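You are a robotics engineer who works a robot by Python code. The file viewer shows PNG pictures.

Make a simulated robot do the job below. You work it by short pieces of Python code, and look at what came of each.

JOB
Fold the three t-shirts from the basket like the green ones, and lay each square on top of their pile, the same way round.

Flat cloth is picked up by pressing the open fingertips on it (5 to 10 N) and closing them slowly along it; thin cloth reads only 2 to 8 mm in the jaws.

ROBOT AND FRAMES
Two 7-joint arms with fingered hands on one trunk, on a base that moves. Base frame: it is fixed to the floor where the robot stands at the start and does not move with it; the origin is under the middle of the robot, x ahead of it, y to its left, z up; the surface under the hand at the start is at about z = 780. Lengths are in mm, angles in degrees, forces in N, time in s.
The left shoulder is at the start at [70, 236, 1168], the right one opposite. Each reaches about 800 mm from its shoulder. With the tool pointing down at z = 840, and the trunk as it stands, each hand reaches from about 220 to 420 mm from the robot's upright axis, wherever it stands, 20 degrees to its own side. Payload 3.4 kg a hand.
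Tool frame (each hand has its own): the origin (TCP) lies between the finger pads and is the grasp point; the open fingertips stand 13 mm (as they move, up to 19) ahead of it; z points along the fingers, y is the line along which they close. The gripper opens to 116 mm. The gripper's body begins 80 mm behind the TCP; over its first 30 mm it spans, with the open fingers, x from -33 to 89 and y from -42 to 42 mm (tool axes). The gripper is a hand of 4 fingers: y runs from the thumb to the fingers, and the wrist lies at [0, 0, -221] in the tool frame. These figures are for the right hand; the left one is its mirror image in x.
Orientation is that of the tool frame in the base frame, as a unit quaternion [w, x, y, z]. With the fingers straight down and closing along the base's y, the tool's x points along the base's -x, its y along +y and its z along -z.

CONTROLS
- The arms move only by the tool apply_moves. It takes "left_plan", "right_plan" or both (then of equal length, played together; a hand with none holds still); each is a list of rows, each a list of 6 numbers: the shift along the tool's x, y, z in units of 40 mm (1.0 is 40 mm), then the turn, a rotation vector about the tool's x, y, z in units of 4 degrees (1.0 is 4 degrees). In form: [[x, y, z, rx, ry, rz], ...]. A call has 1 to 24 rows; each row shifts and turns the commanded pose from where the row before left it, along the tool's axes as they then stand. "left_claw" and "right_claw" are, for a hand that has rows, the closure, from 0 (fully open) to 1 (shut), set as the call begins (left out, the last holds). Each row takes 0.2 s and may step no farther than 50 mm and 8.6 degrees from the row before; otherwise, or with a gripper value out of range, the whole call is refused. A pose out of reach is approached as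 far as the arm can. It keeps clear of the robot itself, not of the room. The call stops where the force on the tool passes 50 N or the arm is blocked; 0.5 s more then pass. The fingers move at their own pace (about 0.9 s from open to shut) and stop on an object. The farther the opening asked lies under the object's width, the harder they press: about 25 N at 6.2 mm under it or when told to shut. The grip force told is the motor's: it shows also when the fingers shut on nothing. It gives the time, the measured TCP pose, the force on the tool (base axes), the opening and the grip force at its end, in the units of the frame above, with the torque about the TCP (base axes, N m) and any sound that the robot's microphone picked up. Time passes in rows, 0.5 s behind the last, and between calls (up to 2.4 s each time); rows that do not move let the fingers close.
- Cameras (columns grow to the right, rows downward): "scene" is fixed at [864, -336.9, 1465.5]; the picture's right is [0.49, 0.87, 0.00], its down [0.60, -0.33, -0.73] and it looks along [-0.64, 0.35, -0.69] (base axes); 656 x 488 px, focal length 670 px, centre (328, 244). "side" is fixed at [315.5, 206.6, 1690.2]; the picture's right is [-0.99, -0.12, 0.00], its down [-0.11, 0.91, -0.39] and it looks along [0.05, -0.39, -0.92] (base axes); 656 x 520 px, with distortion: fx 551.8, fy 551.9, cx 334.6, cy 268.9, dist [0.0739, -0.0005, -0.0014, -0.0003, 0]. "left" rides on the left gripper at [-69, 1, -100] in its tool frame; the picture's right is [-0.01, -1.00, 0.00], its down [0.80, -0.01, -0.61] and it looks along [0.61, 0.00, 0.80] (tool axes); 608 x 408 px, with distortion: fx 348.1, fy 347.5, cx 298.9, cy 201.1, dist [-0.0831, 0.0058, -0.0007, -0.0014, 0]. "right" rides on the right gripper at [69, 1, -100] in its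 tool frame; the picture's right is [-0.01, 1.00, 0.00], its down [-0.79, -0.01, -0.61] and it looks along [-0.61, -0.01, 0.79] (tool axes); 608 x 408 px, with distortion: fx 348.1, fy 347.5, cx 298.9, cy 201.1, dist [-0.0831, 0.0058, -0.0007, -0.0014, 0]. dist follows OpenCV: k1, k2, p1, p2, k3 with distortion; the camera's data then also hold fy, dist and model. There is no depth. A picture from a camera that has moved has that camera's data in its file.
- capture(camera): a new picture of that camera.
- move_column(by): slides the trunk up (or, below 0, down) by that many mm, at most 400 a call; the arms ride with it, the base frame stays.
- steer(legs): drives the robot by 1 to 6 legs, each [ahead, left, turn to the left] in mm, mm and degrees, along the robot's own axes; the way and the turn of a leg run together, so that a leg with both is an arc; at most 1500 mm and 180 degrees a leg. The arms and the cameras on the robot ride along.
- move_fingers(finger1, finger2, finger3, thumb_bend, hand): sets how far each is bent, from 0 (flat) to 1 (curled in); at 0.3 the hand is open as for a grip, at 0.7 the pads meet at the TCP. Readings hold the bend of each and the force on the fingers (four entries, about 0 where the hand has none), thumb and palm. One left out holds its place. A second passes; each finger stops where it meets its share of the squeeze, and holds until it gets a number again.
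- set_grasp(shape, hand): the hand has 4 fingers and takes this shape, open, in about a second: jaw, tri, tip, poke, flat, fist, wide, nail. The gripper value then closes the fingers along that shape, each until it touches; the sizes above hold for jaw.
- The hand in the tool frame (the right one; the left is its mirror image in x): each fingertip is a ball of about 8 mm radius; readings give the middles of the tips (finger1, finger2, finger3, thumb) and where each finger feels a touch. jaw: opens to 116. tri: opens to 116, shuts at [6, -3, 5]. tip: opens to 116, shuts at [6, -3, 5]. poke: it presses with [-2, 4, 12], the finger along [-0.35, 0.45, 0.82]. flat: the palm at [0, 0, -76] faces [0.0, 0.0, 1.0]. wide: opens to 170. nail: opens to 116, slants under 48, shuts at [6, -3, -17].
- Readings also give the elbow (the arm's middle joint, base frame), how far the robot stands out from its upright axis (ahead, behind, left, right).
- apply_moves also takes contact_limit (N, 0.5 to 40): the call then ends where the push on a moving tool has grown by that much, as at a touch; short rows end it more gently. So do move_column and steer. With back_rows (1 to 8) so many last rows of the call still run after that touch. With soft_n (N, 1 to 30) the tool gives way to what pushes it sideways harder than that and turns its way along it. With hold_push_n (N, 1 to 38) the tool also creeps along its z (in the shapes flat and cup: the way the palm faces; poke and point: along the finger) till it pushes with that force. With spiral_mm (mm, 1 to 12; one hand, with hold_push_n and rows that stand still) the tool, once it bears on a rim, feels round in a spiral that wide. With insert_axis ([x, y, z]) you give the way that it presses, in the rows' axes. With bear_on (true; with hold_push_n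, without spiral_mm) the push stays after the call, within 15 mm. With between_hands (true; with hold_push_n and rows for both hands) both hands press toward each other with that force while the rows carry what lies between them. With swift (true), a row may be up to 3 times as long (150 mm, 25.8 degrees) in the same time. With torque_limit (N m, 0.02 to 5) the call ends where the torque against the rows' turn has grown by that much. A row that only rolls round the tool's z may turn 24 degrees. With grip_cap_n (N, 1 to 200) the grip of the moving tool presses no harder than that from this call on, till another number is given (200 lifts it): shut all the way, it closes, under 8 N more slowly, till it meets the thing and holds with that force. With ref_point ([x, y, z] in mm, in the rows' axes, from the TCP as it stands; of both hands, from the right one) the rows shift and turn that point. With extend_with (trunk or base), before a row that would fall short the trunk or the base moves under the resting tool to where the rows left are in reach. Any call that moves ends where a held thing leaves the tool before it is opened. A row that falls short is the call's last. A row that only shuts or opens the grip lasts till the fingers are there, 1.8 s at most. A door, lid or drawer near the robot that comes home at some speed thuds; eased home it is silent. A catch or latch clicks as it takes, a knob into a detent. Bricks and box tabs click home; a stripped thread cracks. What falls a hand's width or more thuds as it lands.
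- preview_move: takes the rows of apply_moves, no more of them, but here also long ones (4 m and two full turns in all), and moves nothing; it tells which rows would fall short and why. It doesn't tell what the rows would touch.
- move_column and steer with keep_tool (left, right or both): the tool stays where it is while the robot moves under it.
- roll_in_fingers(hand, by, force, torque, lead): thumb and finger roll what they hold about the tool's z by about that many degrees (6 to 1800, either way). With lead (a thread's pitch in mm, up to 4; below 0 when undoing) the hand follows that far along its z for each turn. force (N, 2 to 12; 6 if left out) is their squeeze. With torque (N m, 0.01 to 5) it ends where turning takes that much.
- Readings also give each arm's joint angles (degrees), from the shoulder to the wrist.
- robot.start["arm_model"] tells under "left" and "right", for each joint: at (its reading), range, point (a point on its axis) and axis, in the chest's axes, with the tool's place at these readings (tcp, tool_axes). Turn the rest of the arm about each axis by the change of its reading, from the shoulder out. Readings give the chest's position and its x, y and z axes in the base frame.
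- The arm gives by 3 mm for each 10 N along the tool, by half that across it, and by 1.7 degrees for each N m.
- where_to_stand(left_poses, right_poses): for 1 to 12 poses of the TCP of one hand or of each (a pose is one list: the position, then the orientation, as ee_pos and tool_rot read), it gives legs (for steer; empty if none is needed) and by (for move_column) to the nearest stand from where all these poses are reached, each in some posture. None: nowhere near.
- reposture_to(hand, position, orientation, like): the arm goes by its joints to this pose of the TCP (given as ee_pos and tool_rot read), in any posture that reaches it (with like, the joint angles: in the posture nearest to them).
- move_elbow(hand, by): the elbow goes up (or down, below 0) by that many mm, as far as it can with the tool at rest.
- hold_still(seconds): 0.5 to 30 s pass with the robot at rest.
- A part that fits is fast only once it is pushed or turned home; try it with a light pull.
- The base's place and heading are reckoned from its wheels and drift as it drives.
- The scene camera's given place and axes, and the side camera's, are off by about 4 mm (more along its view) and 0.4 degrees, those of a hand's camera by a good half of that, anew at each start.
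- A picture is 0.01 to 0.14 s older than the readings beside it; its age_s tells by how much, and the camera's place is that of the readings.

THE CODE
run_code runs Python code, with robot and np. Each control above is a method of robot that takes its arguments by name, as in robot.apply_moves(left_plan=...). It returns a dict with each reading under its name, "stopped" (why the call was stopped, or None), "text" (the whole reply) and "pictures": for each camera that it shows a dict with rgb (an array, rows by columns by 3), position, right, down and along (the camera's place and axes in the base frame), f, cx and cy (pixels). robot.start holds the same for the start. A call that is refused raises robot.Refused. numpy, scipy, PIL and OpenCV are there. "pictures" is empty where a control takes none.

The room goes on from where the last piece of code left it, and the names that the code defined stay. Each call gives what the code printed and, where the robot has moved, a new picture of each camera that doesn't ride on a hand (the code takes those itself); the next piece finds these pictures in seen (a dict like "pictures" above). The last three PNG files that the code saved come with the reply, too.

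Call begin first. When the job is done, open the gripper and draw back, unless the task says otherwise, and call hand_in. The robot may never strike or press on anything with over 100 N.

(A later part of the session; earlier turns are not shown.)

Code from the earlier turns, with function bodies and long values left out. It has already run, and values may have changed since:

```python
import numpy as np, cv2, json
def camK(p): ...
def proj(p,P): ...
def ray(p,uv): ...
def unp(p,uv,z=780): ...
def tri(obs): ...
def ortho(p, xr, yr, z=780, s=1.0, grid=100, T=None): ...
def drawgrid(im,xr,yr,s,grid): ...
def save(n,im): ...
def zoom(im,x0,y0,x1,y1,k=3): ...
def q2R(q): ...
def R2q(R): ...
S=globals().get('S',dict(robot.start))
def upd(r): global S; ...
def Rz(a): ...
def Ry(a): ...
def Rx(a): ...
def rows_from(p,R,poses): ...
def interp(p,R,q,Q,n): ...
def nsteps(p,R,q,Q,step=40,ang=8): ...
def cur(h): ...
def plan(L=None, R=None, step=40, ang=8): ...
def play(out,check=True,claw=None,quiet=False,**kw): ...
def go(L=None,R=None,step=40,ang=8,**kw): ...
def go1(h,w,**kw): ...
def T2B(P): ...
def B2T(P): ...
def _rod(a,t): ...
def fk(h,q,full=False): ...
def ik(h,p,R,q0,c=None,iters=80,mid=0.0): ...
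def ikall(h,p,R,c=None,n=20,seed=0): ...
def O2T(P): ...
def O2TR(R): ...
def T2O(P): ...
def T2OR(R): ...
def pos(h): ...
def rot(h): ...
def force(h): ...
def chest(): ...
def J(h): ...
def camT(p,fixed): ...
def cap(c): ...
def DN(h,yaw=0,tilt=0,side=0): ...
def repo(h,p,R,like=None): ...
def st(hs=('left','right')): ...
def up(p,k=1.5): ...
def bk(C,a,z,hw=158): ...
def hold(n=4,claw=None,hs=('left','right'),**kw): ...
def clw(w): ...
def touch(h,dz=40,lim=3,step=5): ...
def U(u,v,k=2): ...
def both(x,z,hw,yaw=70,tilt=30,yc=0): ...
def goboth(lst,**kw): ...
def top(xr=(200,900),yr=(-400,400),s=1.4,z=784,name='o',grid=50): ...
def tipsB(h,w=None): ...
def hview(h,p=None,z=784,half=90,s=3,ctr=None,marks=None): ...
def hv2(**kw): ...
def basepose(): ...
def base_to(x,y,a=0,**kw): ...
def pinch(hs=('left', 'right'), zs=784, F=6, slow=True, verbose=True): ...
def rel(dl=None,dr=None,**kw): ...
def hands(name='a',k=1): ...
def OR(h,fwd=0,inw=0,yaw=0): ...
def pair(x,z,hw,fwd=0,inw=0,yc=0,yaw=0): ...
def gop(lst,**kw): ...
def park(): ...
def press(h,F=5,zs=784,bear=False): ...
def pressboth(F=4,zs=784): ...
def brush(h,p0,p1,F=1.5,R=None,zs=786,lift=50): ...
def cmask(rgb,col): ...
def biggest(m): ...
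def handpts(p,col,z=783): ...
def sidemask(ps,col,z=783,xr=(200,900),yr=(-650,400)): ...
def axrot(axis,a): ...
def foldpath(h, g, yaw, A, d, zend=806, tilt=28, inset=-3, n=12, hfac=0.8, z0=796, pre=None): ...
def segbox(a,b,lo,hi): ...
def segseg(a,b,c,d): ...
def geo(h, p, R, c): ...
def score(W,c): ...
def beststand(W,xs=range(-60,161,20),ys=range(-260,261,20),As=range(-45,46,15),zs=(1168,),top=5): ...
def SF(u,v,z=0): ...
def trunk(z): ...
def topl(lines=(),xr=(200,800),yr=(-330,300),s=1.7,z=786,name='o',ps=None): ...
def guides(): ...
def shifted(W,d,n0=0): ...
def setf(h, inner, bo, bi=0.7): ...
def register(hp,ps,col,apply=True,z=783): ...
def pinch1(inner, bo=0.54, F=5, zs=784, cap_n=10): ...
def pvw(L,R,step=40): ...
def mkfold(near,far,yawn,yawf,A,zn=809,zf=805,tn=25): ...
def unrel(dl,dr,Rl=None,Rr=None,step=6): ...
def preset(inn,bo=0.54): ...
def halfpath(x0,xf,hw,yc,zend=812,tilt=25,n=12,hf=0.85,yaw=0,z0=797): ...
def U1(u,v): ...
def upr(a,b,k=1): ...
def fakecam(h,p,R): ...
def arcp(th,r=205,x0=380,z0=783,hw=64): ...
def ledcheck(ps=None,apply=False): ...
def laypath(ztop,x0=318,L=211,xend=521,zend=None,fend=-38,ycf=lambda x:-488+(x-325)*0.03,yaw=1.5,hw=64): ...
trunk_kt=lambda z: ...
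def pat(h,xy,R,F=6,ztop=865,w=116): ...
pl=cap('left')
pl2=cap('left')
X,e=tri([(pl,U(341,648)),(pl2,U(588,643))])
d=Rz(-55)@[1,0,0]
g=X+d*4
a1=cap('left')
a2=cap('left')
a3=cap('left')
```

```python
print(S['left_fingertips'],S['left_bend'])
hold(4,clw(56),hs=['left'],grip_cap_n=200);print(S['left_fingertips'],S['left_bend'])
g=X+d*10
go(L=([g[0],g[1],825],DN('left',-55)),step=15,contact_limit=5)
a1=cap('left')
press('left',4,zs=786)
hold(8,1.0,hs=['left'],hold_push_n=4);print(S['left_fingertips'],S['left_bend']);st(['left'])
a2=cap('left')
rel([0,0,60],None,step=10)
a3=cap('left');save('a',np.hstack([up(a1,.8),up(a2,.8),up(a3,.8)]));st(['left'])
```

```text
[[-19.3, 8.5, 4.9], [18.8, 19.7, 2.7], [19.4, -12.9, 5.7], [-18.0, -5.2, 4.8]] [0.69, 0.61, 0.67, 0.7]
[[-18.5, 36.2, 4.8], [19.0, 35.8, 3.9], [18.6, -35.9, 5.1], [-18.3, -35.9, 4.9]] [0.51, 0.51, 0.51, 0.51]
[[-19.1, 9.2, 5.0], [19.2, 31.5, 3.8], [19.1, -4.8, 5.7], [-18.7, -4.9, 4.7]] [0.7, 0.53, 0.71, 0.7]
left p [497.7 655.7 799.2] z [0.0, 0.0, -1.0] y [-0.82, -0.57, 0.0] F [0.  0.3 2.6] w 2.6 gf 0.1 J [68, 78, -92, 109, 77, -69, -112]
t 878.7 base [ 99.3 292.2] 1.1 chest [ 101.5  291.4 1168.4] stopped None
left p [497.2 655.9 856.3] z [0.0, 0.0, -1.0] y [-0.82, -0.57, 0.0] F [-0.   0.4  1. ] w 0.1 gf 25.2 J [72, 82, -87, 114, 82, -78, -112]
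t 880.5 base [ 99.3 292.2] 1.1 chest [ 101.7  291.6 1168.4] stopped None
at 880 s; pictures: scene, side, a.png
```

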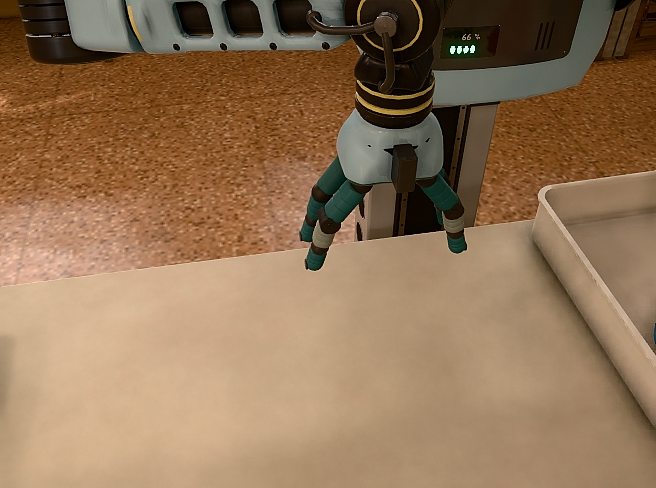

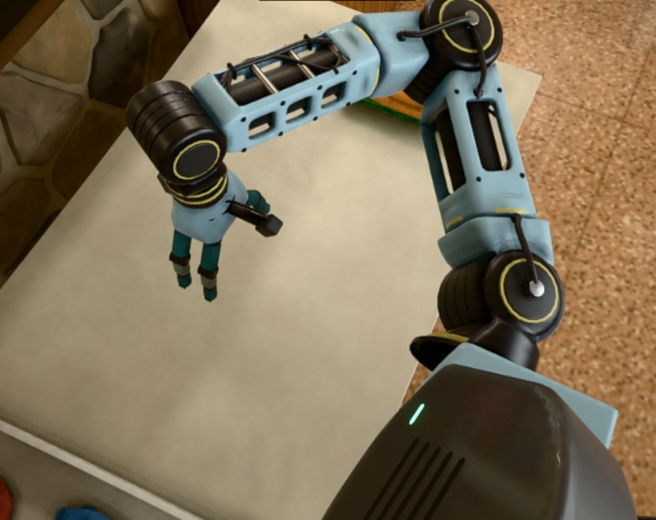

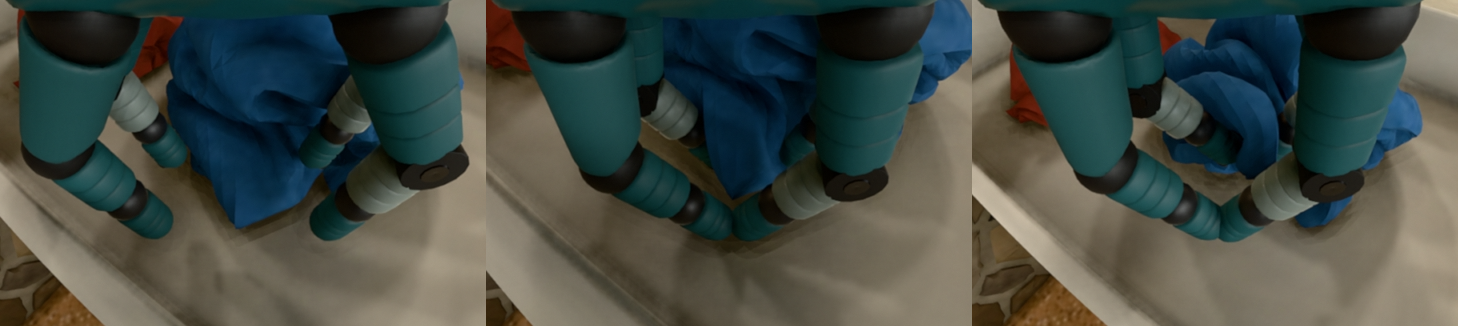

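```python
go(R=([470,80,1080],DN('right',85,40)))
go(L=[([490,590,1000],DN('left',-55)),([480,540,1150],DN('left',-45,25))],step=20)
st(['left'])
b=cap('right');a=cap('left');save('a',np.hstack([up(a,1),up(b,1)]))
```

```text
left p [ 478.8  538.7 1147.9] z [0.3, -0.3, -0.91] y [-0.71, -0.71, 0.0] F [ 0.7 -0.4 -0.3] w 0.1 gf 25.5 J [95, 81, -58, 127, 112, -94, -84]
t 887.9 base [ 99.3 292.2] 1.1 chest [ 100.3  289.7 1171.1] stopped None
at 888 s; pictures: scene, side, a.png
```

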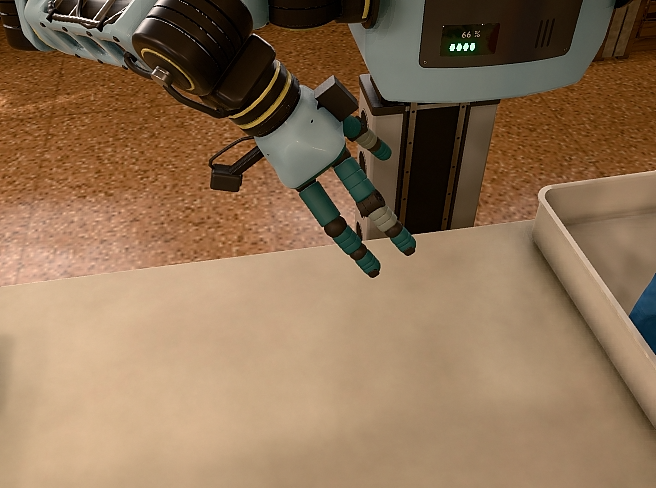

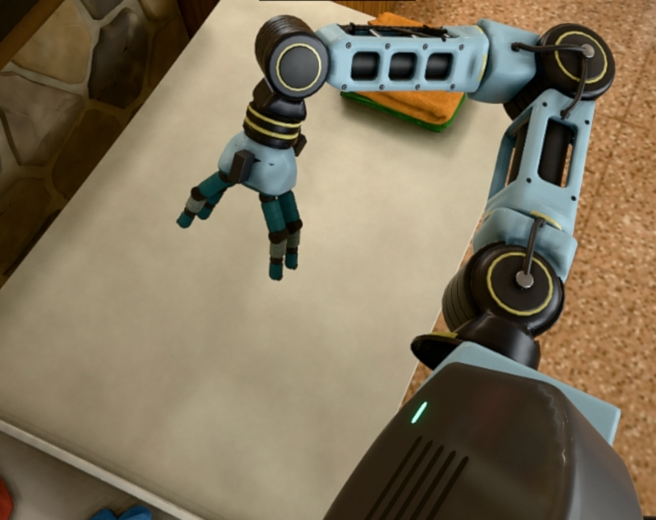

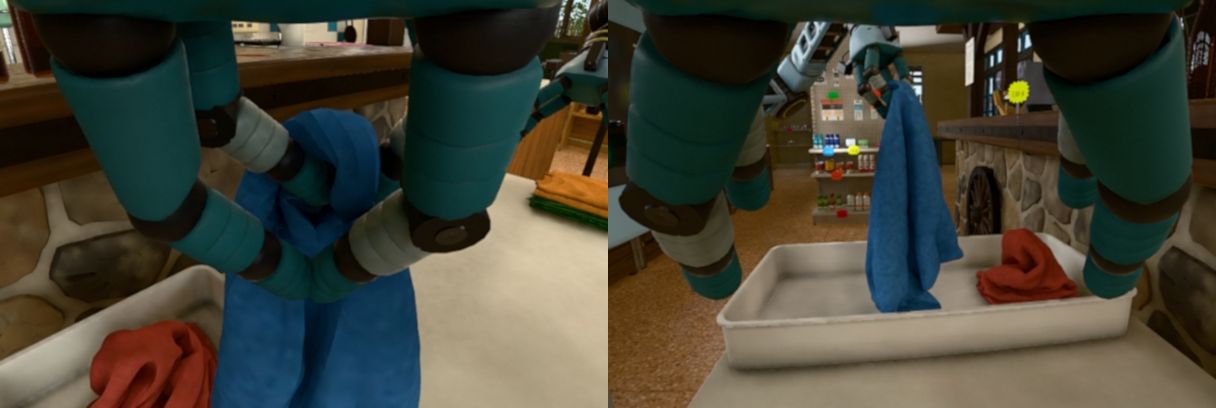

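```python
go(L=[([470,520,1300],DN('left',-45,50)),([470,510,1420],DN('left',-45,62))],step=20)
b=cap('right');save('b',up(b,1.5))
base_to(50,0)
go(L=([500,150,1420],DN('left',-60,62)),R=([470,-240,1130],DN('right',85,50)),step=20)
upd(robot.hold_still(seconds=2));st()
pr=cap('right');save('a',up(pr,2))
```

```text
left p [ 501.1  150.  1419.7] z [0.45, -0.76, -0.47] y [-0.86, -0.5, 0.0] F [-0.6 -0.2 -1.4] w 0.1 gf 25.3 J [114, 51, -50, 85, 118, -86, -94]
right p [ 468.9 -240.  1130.2] z [0.07, 0.76, -0.65] y [-1.0, 0.09, -0.0] F [-0.2  0.4 -0.9] w 115.9 gf 0.0 J [96, 82, -77, 108, 138, -78, -145]
t 899.4 base [ 49.9 -13.1] 0.7 chest [  52.1  -12.9 1164.9] stopped None
at 899 s; pictures: scene, side, b.png, a.png
```

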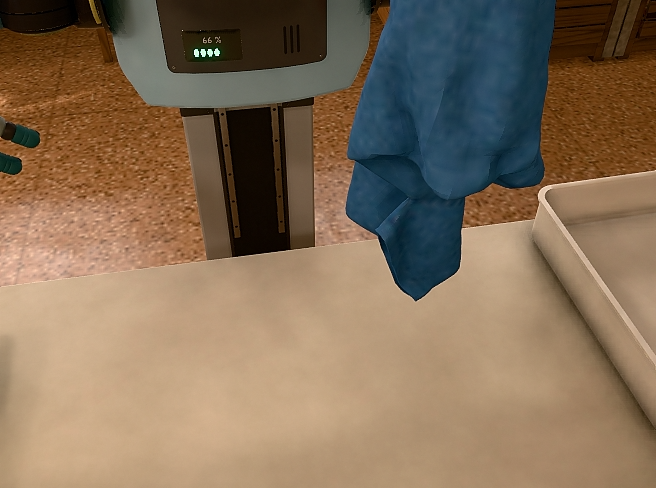

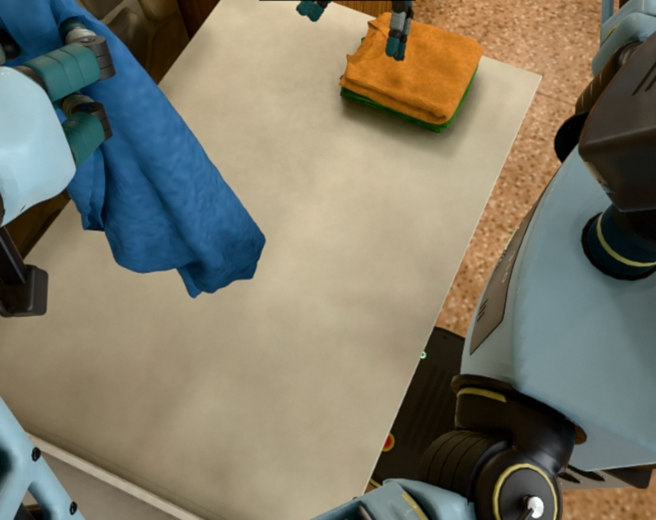

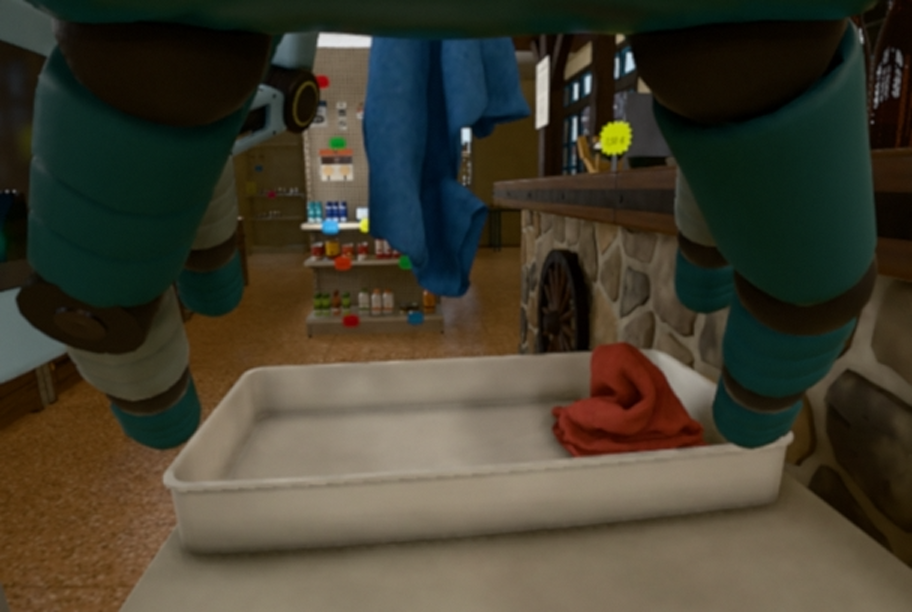

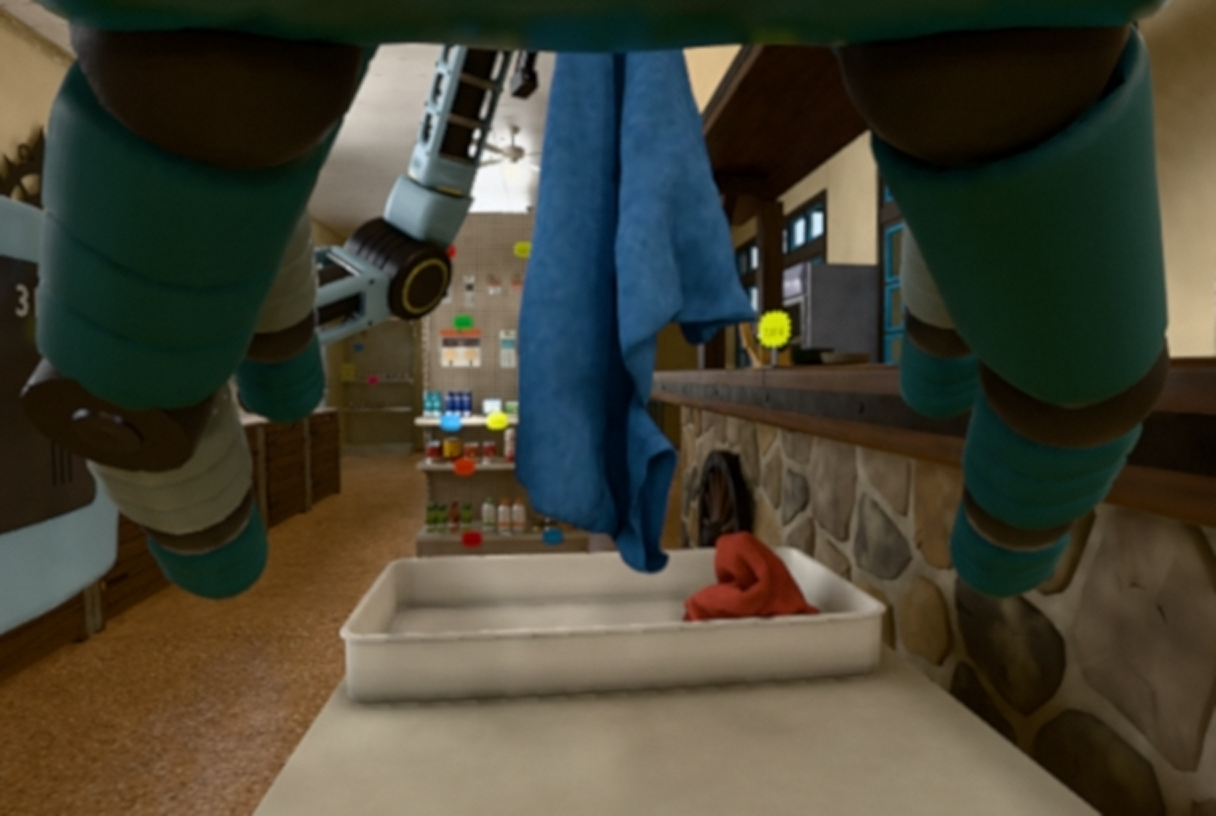

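```python
pc=cap('scene');ps=cap('side')
X,e=tri([(pr,U(655,570)),(pc,(416,300)),(ps,(193,297))]);print(X,e)
go(R=([X[0]-15,X[1]-110,X[2]+35],DN('right',85,60)),step=25,claw=clw(80))
upd(robot.hold_still(seconds=1))
pr2=cap('right');save('a',up(pr2,2));st()
```

```text
[523.8 128.1 992.2] [12.9, 17.7, 17.4]
left p [ 501.9  152.6 1419.2] z [0.45, -0.76, -0.47] y [-0.86, -0.51, 0.0] F [ 0.1  0.  -0.6] w 0.1 gf 24.9 J [113, 52, -50, 87, 118, -85, -94]
right p [ 505.2   21.3 1029.5] z [0.07, 0.86, -0.5] y [-1.0, 0.09, 0.0] F [-0.   0.4  0.1] w 78.7 gf 0.0 J [83, 47, -88, 110, 118, -36, -130]
t 905.9 base [ 49.9 -13.1] 0.7 chest [  51.6  -11.8 1172.3] stopped None
at 906 s; pictures: scene, side, a.png
```

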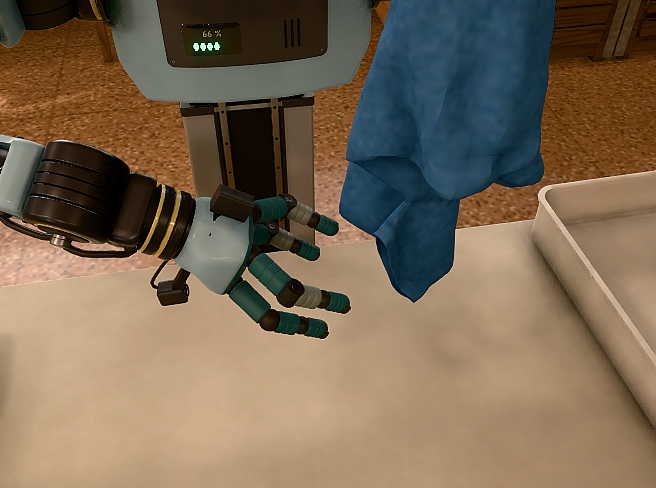

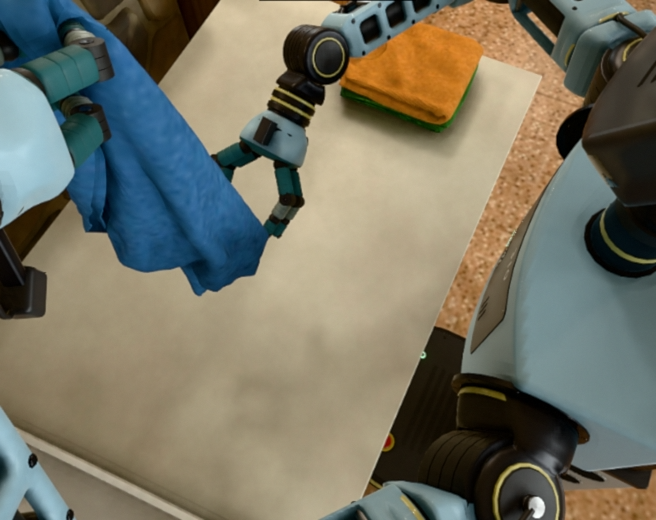

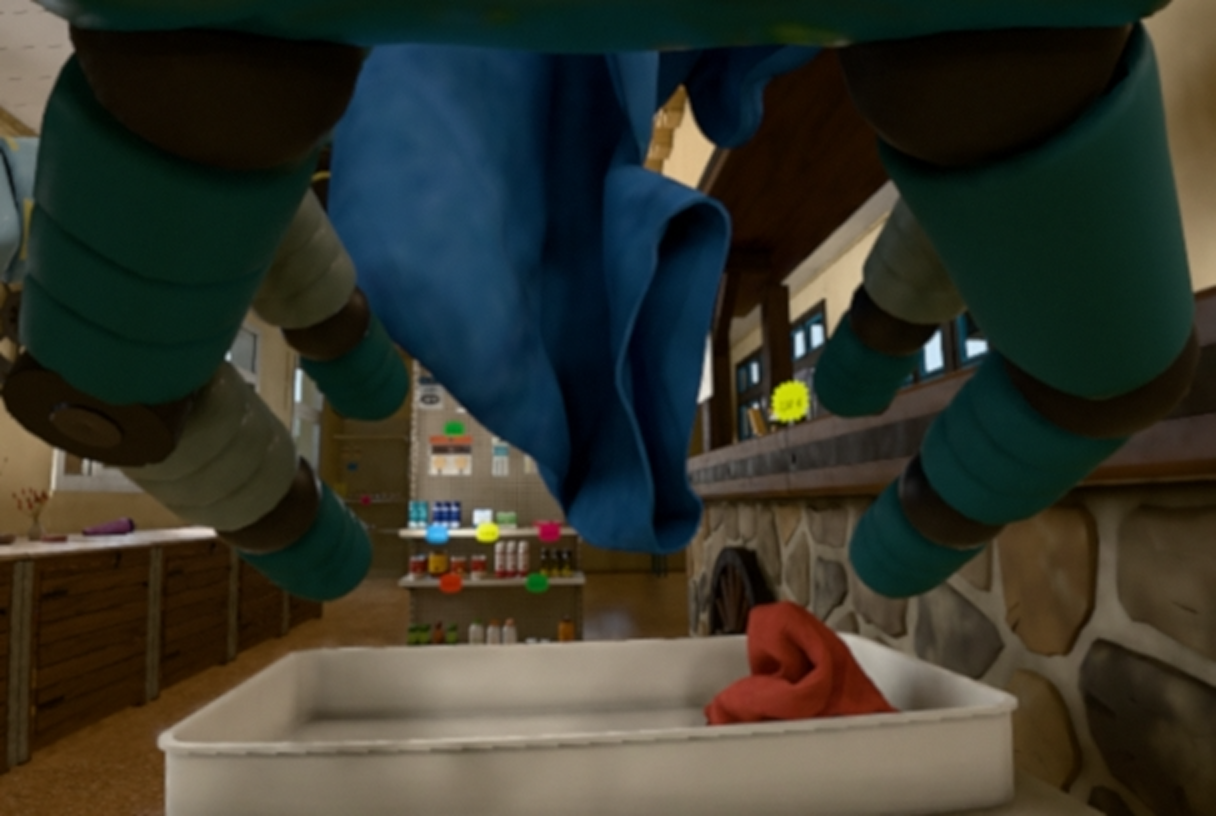

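```python
pc=cap('scene')
X,e=tri([(pr2,U(668,553)),(pc,(414,302))]);print(X,e)
X2,e=tri([(pr2,U(715,200)),(pc,(378,236))]);print(X2,e)
go(R=([X[0]-4,X[1]-50,X[2]+30],DN('right',85,65)),step=15,claw=clw(64))
pr3=cap('right');save('a',up(pr3,1.5));st(['right'])
```

```text
[ 530.4  105.4 1002.5] [4.9, 4.9]
[ 535.7   64.  1094.5] [2.4, 2.4]
right p [ 528.6   57.1 1030.6] z [0.07, 0.9, -0.43] y [-1.0, 0.08, 0.0] F [ 0.6 -1.   0.5] w 62.4 gf 0.0 J [78, 39, -84, 102, 120, -34, -134]
t 907.1 base [ 49.9 -13.1] 0.7 chest [  51.8  -11.6 1172.3] stopped None
at 907 s; pictures: scene, side, a.png
```

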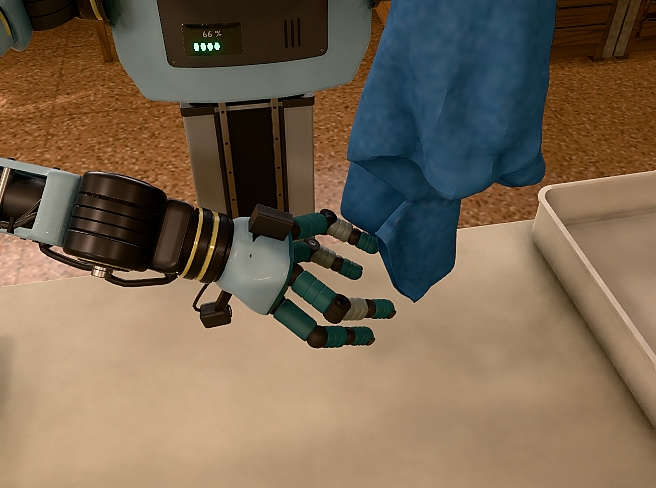

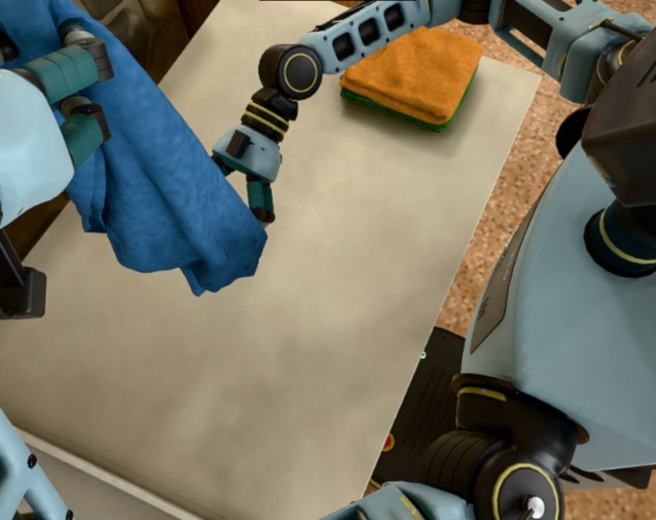

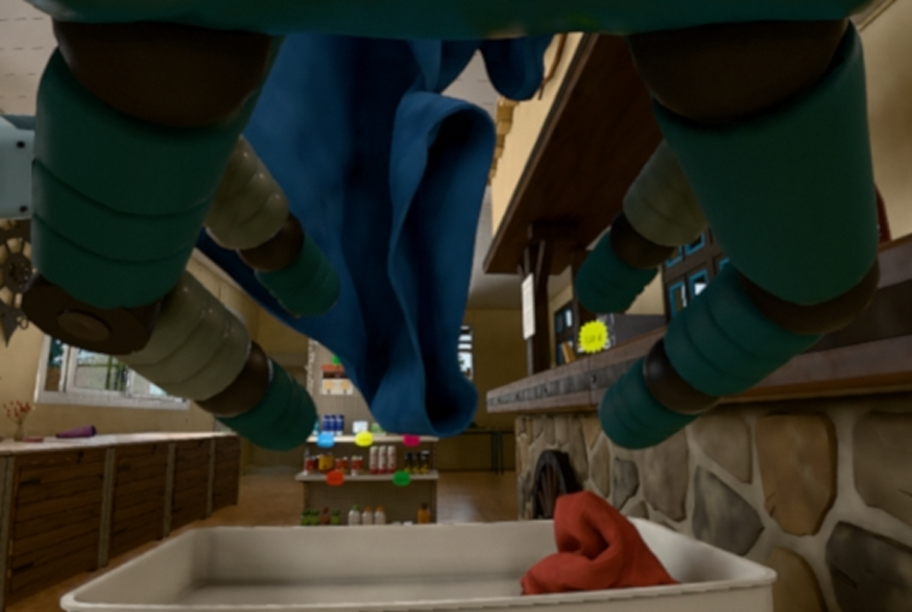

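```python
go(R=([529,122,1034],DN('right',85,65)),step=12)
pa=cap('right')
hold(8,1.0,hs=['right'],grip_cap_n=200);hold(3,1.0,hs=['right'])
pb=cap('right');st(['right']);print(S['right_fingertips'])
go(L=([502,170,1400],None),R=([520,20,1060],None),step=15)
pc_=cap('right');save('a',np.hstack([up(pa,.8),up(pb,.8),up(pc_,.8)]))
```

```text
right p [ 528.9  120.2 1032.6] z [0.08, 0.9, -0.42] y [-1.0, 0.09, 0.0] F [-0.1  0.3 -0.2] w 0.2 gf 25.0 J [82, 28, -88, 96, 115, -29, -127]
t 913.2 base [ 49.9 -13.1] 0.7 chest [  51.9  -10.9 1173.6] stopped None
[[19.0, 7.8, 6.5], [-18.2, 8.1, 6.4], [-19.2, -6.8, 6.2], [18.3, -5.7, 5.2]]
STOPPED stopped in row 4 (right hand): the force on the tool passed its limit at 67 N (the readings are from after the stop); the commanded pose is now the measured one
at 914 s; hardest force stop 67 N; pictures: scene, side, a.png
```

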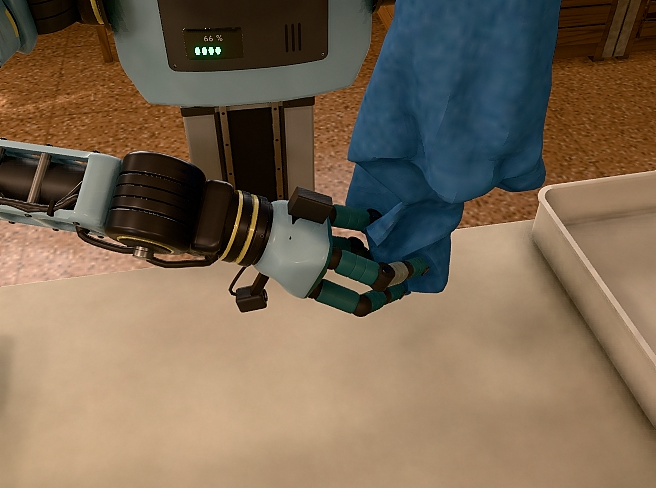

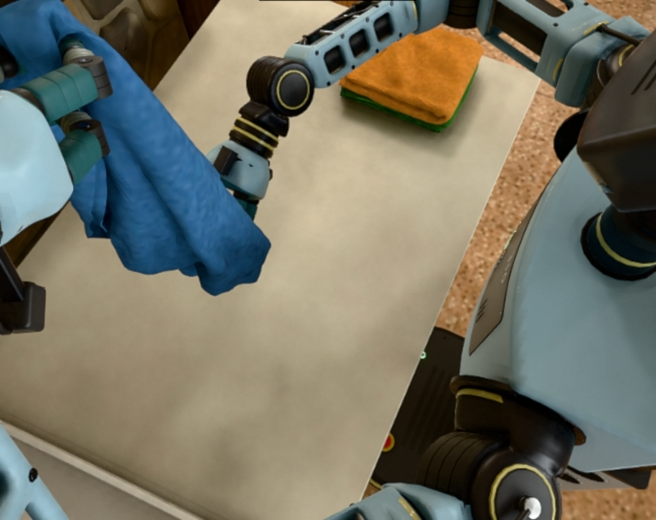

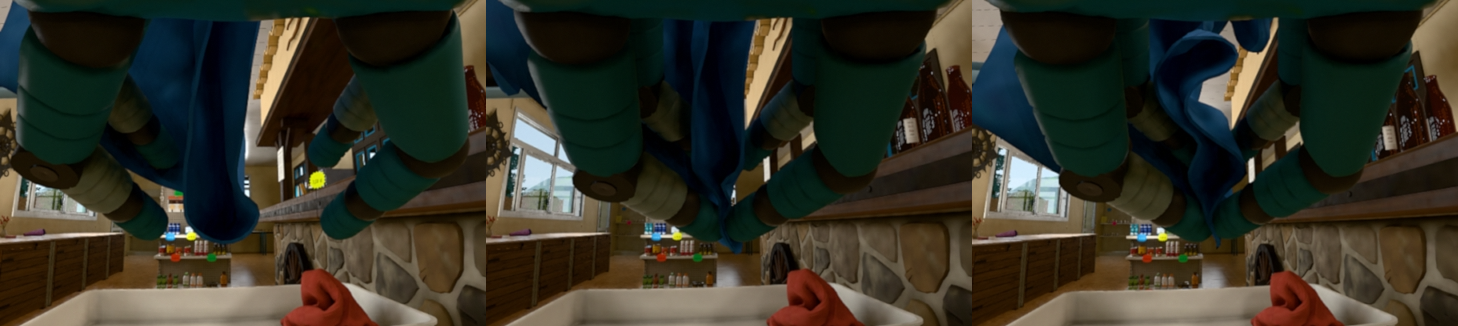

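```python
print(S['text'])
upd(robot.hold_still(seconds=1));st()
a,b=hands(k=1)
```

```text
t: 914.5
left_ee_pos: [521.6, 10.8, 1413.1]
left_tool_rot: [0.322, 0.672, -0.531, 0.404]
left_contact_force: [0.0, -0.7, -0.6]
left_torque: [0.05, -0.04, 0.03]
left_grip_width: 0.1
left_finger_force: 24.9
left_shape: jaw
left_bend: [0.7, 0.59, 0.77, 0.7]
left_finger forces: [0.0, 0.0, 0.0, 0.1, 0.1, 0.1]
left_fingertips: [[-18.7, 7.4, 6.2], [19.2, 24.2, 3.5], [19.1, 6.2, 0.5], [-18.0, -1.7, 5.0]]
left_joint angles: [112.7, 52.8, -49.2, 86.8, 118.2, -86.0, -94.6]
left_elbow: [389.7, 333.2, 1255.0]
right_ee_pos: [526.4, -62.7, 1041.9]
right_tool_rot: [0.445, -0.469, 0.701, 0.301]
right_contact_force: [0.6, 1.2, -2.0]
right_torque: [-0.02, -0.01, -0.03]
right_grip_width: 0.2
right_finger_force: 25.6
right_shape: jaw
right_bend: [0.69, 0.69, 0.7, 0.7]
right_finger forces: [0.0, 0.0, 0.1, 0.0, 0.0, 0.0]
right_fingertips: [[19.0, 7.8, 6.5], [-18.2, 8.1, 6.4], [-19.2, -6.8, 6.2], [18.6, -5.4, 3.7]]
right_joint angles: [81.8, 33.8, -85.8, 100.8, 116.6, -31.4, -127.2]
right_elbow: [226.3, -458.3, 1135.7]
left joints allow a turn about the tool's z of: [80.0, -280.0]
right joints allow a turn about the tool's z of: [330.0, -50.0]
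trunk travel left (down, up): [-674.0, 266.0]
robot x, y, heading: [39.8, -20.4, -17.3]
stands out: [522.0, 263.0, 515.0, 426.0]
chest position: [42.0, -19.5, 1167.5]
chest axes: [[0.9546, -0.2977, -0.0028], [0.2977, 0.9547, -0.0007], [0.0029, -0.0002, 1.0]]
stops so far: 1, the hardest at 67 N
stopped in row 4 (right hand): the force on the tool passed its limit at 67 N (the readings are from after the stop); the commanded pose is now the measured one
left p [ 501.3  158.  1413.2] z [0.45, -0.76, -0.47] y [-0.86, -0.51, 0.0] F [-0.5 -0.4 -1.1] w 0.1 gf 24.8 J [113, 53, -49, 87, 118, -86, -95]
right p [ 527.4   88.6 1039.9] z [0.08, 0.9, -0.42] y [-1.0, 0.09, 0.0] F [ 0.   0.5 -0.1] w 0.2 gf 24.9 J [82, 34, -86, 101, 117, -32, -128]
t 916.0 base [ 49.9 -13.1] 0.7 chest [  51.8  -11.6 1167.5] stopped None
at 916 s; pictures: scene, side, a.png
```

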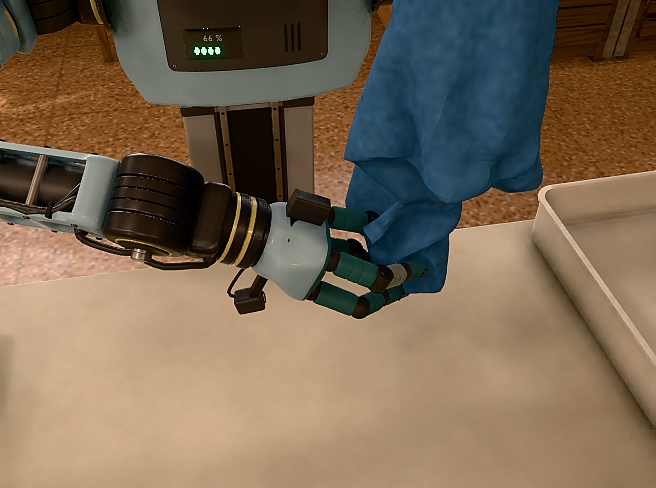

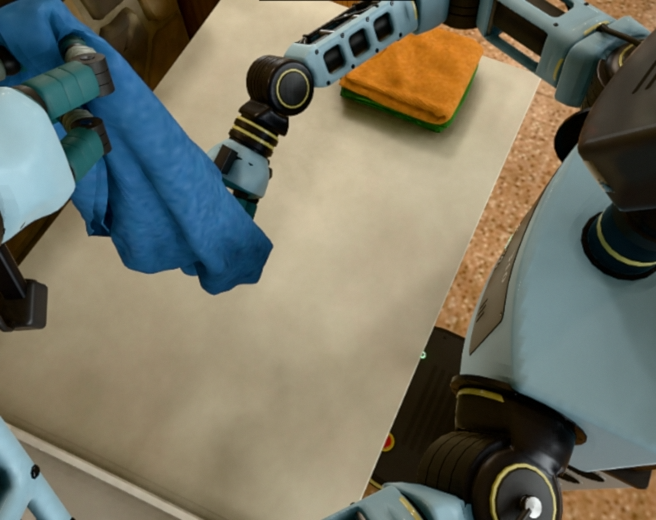

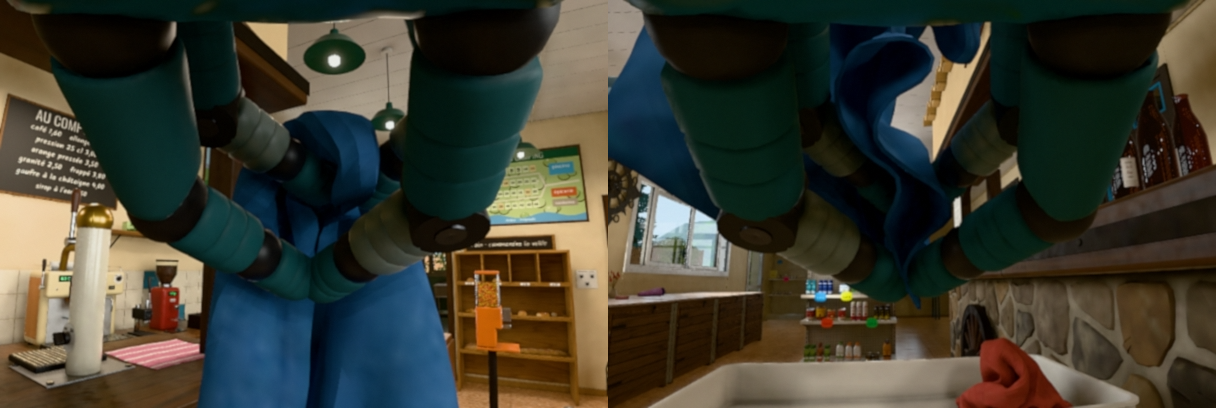

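```python
hold(2,1.0,grip_cap_n=10)
go(L=[([505,170,1330],DN('left',-60,55)),([505,190,1250],DN('left',-60,35))],R=[([520,20,1100],DN('right',80,55)),([510,-60,1230],DN('right',70,50))],step=10,ang=4,contact_limit=15)
st()
```

```text
left p [ 505.2  189.  1252.4] z [0.28, -0.5, -0.82] y [-0.87, -0.5, 0.0] F [-0.9  0.6  1. ] w 0.1 gf 9.8 J [104, 58, -56, 98, 114, -98, -98]
right p [ 510.   -59.9 1231.6] z [0.26, 0.72, -0.64] y [-0.94, 0.34, -0.0] F [ 0.1  0.  -0.4] w 0.2 gf 10.1 J [115, 52, -81, 107, 122, -62, -101]
t 928.5 base [ 49.9 -13.1] 0.7 chest [  50.9  -12.2 1165.5] stopped None
at 929 s; pictures: scene, side
```

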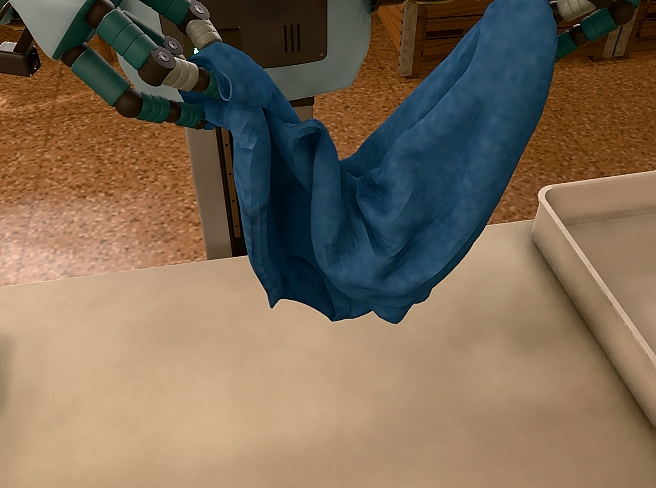

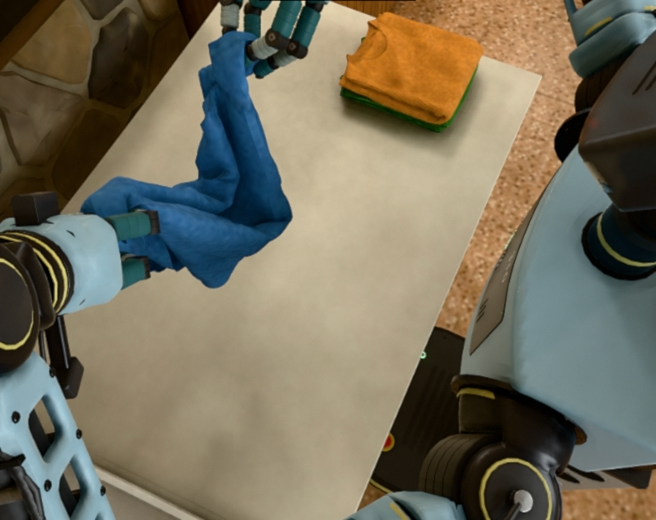

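```python
go(L=[([505,120,1130],DN('left',-70,15))],R=[([500,-90,1400],DN('right',60,62))],step=12,ang=4,contact_limit=15)
hold(5,0,hs=['left'])
go(L=[([505,200,1180],DN('left',-75,15))],step=12,contact_limit=10)
go(L=[([470,270,1130],DN('left',-85,50))],step=20,contact_limit=10)
upd(robot.hold_still(seconds=3));st()
pl=cap('left');save('a',up(pl,2))
```

```text
left p [ 468.4  270.3 1132.6] z [0.07, -0.76, -0.65] y [-1.0, -0.09, 0.0] F [ 0.4 -0.4 -0.3] w 115.0 gf 0.0 J [80, 85, -60, 102, 138, -87, -150]
right p [ 497.5  -89.2 1399.1] z [0.44, 0.76, -0.47] y [-0.87, 0.5, 0.0] F [-0.5  0.2 -0.7] w 0.2 gf 9.8 J [127, 50, -73, 93, 124, -69, -90]
t 951.0 base [ 49.9 -13.1] 0.7 chest [  50.5  -11.  1167.5] stopped None
at 951 s; pictures: scene, side, a.png
```

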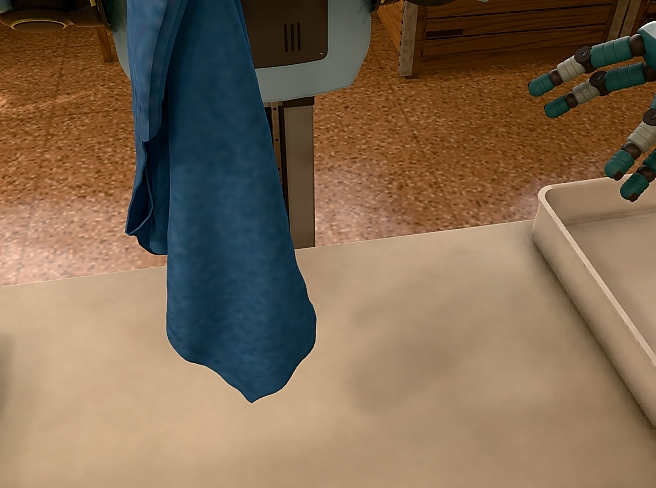

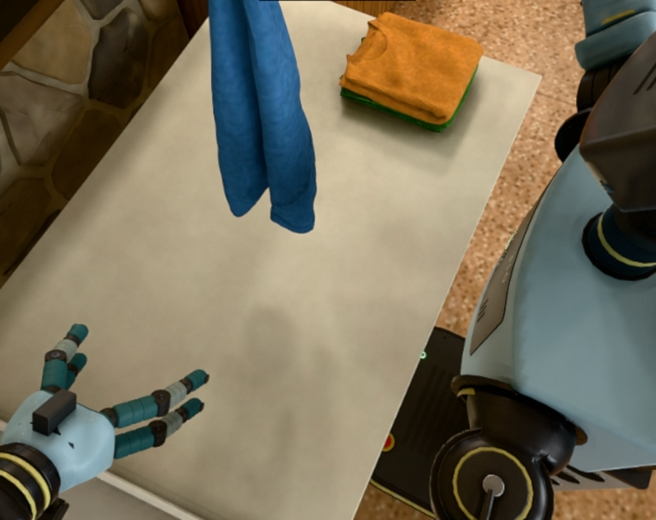

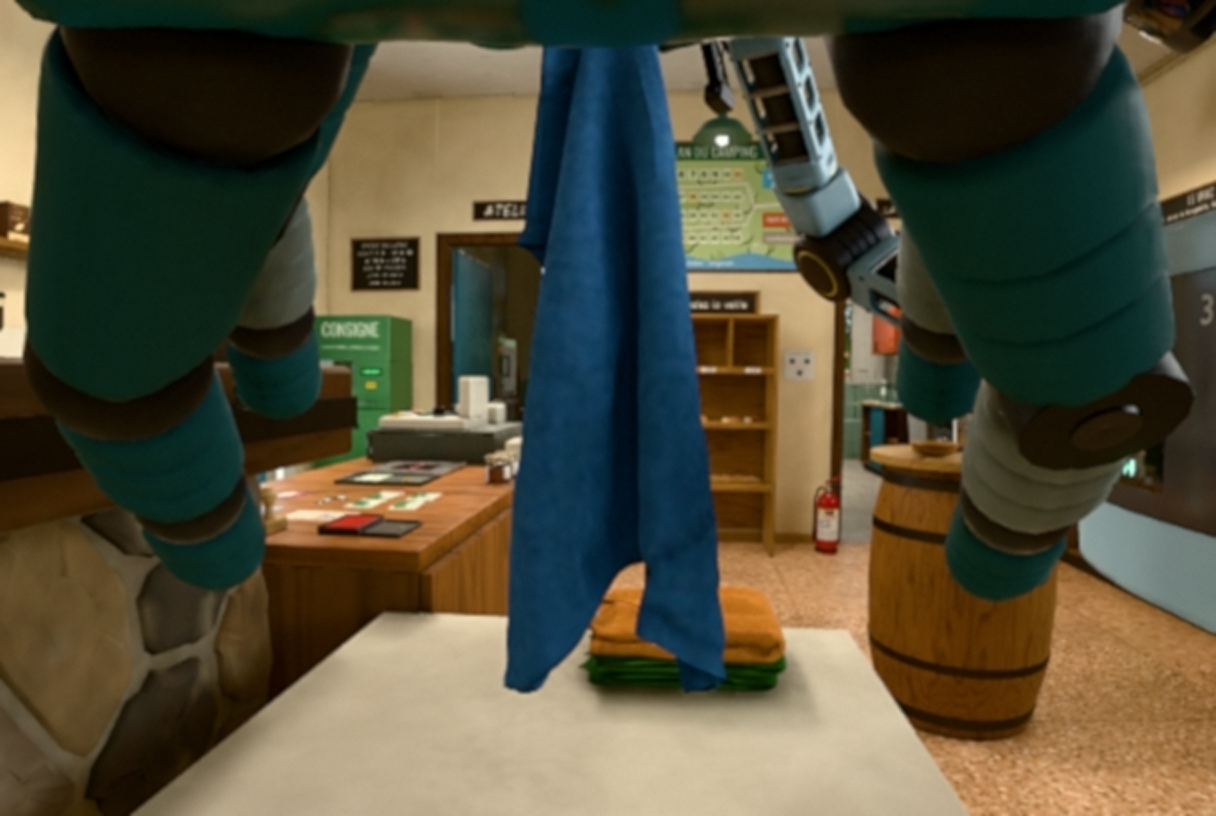

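```python
pc=cap('scene');ps=cap('side')
X,e=tri([(pl,U(705,688)),(pc,(155,253)),(ps,(305,232))]);print(X,e)
X2,e=tri([(pl,U(638,632)),(pc,(126,233)),(ps,(271,220))]);print(X2,e)
base_to(0,-60,keep_tool='right')
go(L=[([450,100,1020],DN('left',-80,50)),([X[0]-5,X[1]+110,X[2]+50],DN('left',-80,55))],step=25,claw=clw(80))
upd(robot.hold_still(seconds=1))
pl2=cap('left');save('a',up(pl2,2));st()
```

```text
[427.8 -78.9 950.6] [21.0, 67.7, 51.7]
[ 469.4  -73.8 1000. ] [31.1, 93.0, 69.6]
left p [422.6  27.9 999.8] z [0.14, -0.8, -0.58] y [-0.98, -0.17, 0.0] F [1.1 0.6 0.3] w 81.0 gf 0.0 J [71, 72, -76, 124, 116, -44, -133]
right p [ 499.   -88.5 1399.2] z [0.44, 0.76, -0.47] y [-0.87, 0.5, 0.0] F [-0.6 -0.7 -0.6] w 0.2 gf 10.0 J [127, 38, -76, 81, 122, -66, -92]
t 956.9 base [ -2.3 -55.7] 0.8 chest [   2.2  -55.4 1162.8] stopped None
at 957 s; pictures: scene, side, a.png
```

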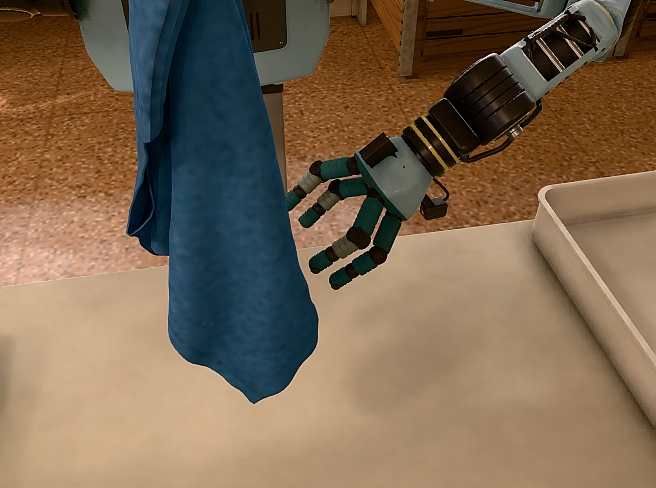

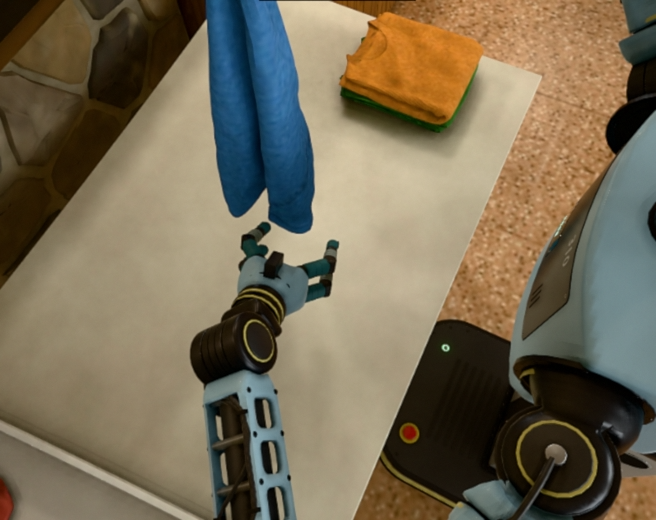

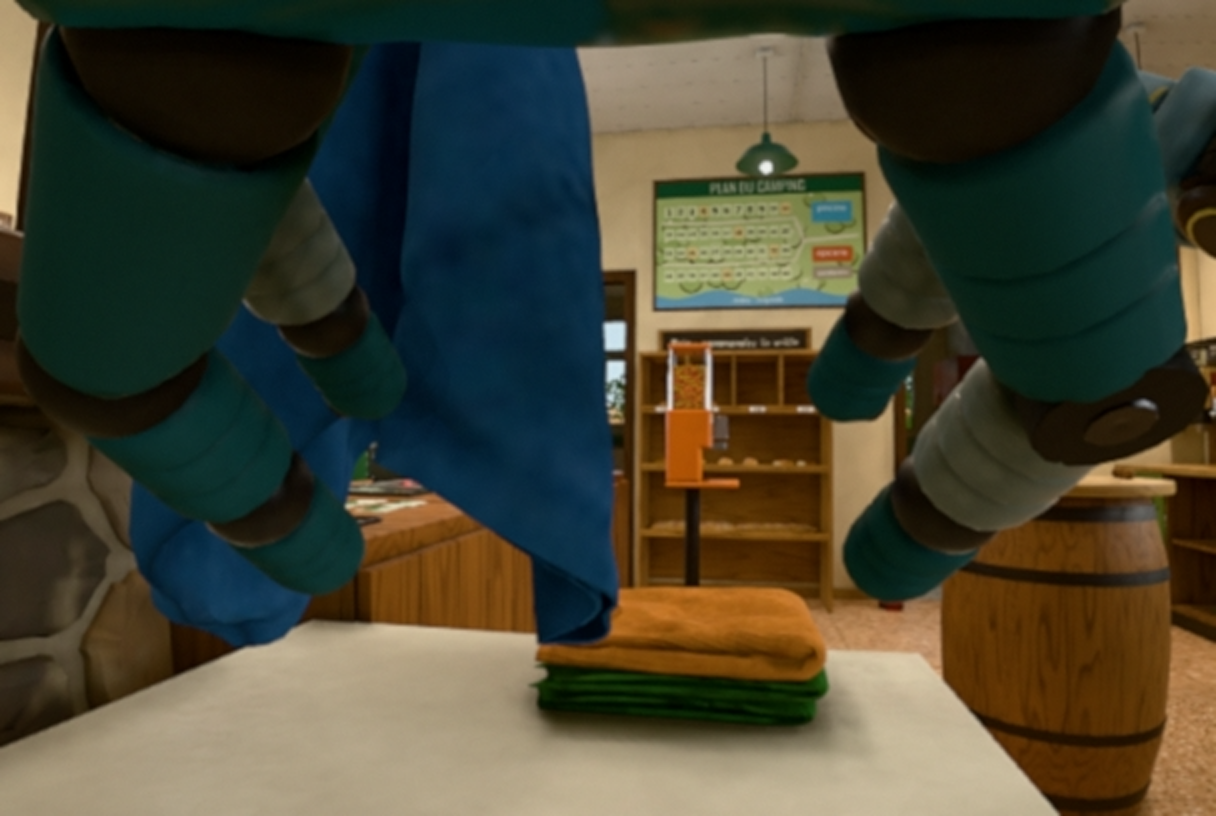

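```python
ps=cap('side')
print(tri([(pl,U(686,690)),(pl2,U(541,643))]),tri([(pl2,U(585,640)),(ps,(303,233))]))
print(tri([(pl,U(638,632)),(pl2,U(372,440))]),tri([(pl2,U(372,440)),(ps,(268,219))]))
print(tri([(pl,U(726,678)),(pl2,U(617,603))]))
go(L=[([425,20,975],DN('left',-55,50))],step=15)
pl3=cap('left');save('a',up(pl3,1.5));st(['left'])
```

```text
(array([453.3, -32.2, 949. ]), [1.7, 1.7]) (array([437.6, -20.4, 952.2]), [1.8, 1.8])
(array([ 480.9,    8.9, 1002. ]), [0.5, 0.5]) (array([ 480.1,    3.3, 1001.3]), [3.8, 3.8])
(array([430. , -18.9, 963.9]), [1.9, 1.9])
left p [423.8  22.  973.2] z [0.44, -0.63, -0.64] y [-0.82, -0.58, 0.0] F [0.8 0.1 0.4] w 81.1 gf 0.2 J [72, 72, -82, 139, 65, -40, -71]
t 958.3 base [ -2.3 -55.7] 0.8 chest [   2.2  -55.5 1162.8] stopped None
at 958 s; pictures: scene, side, a.png
```

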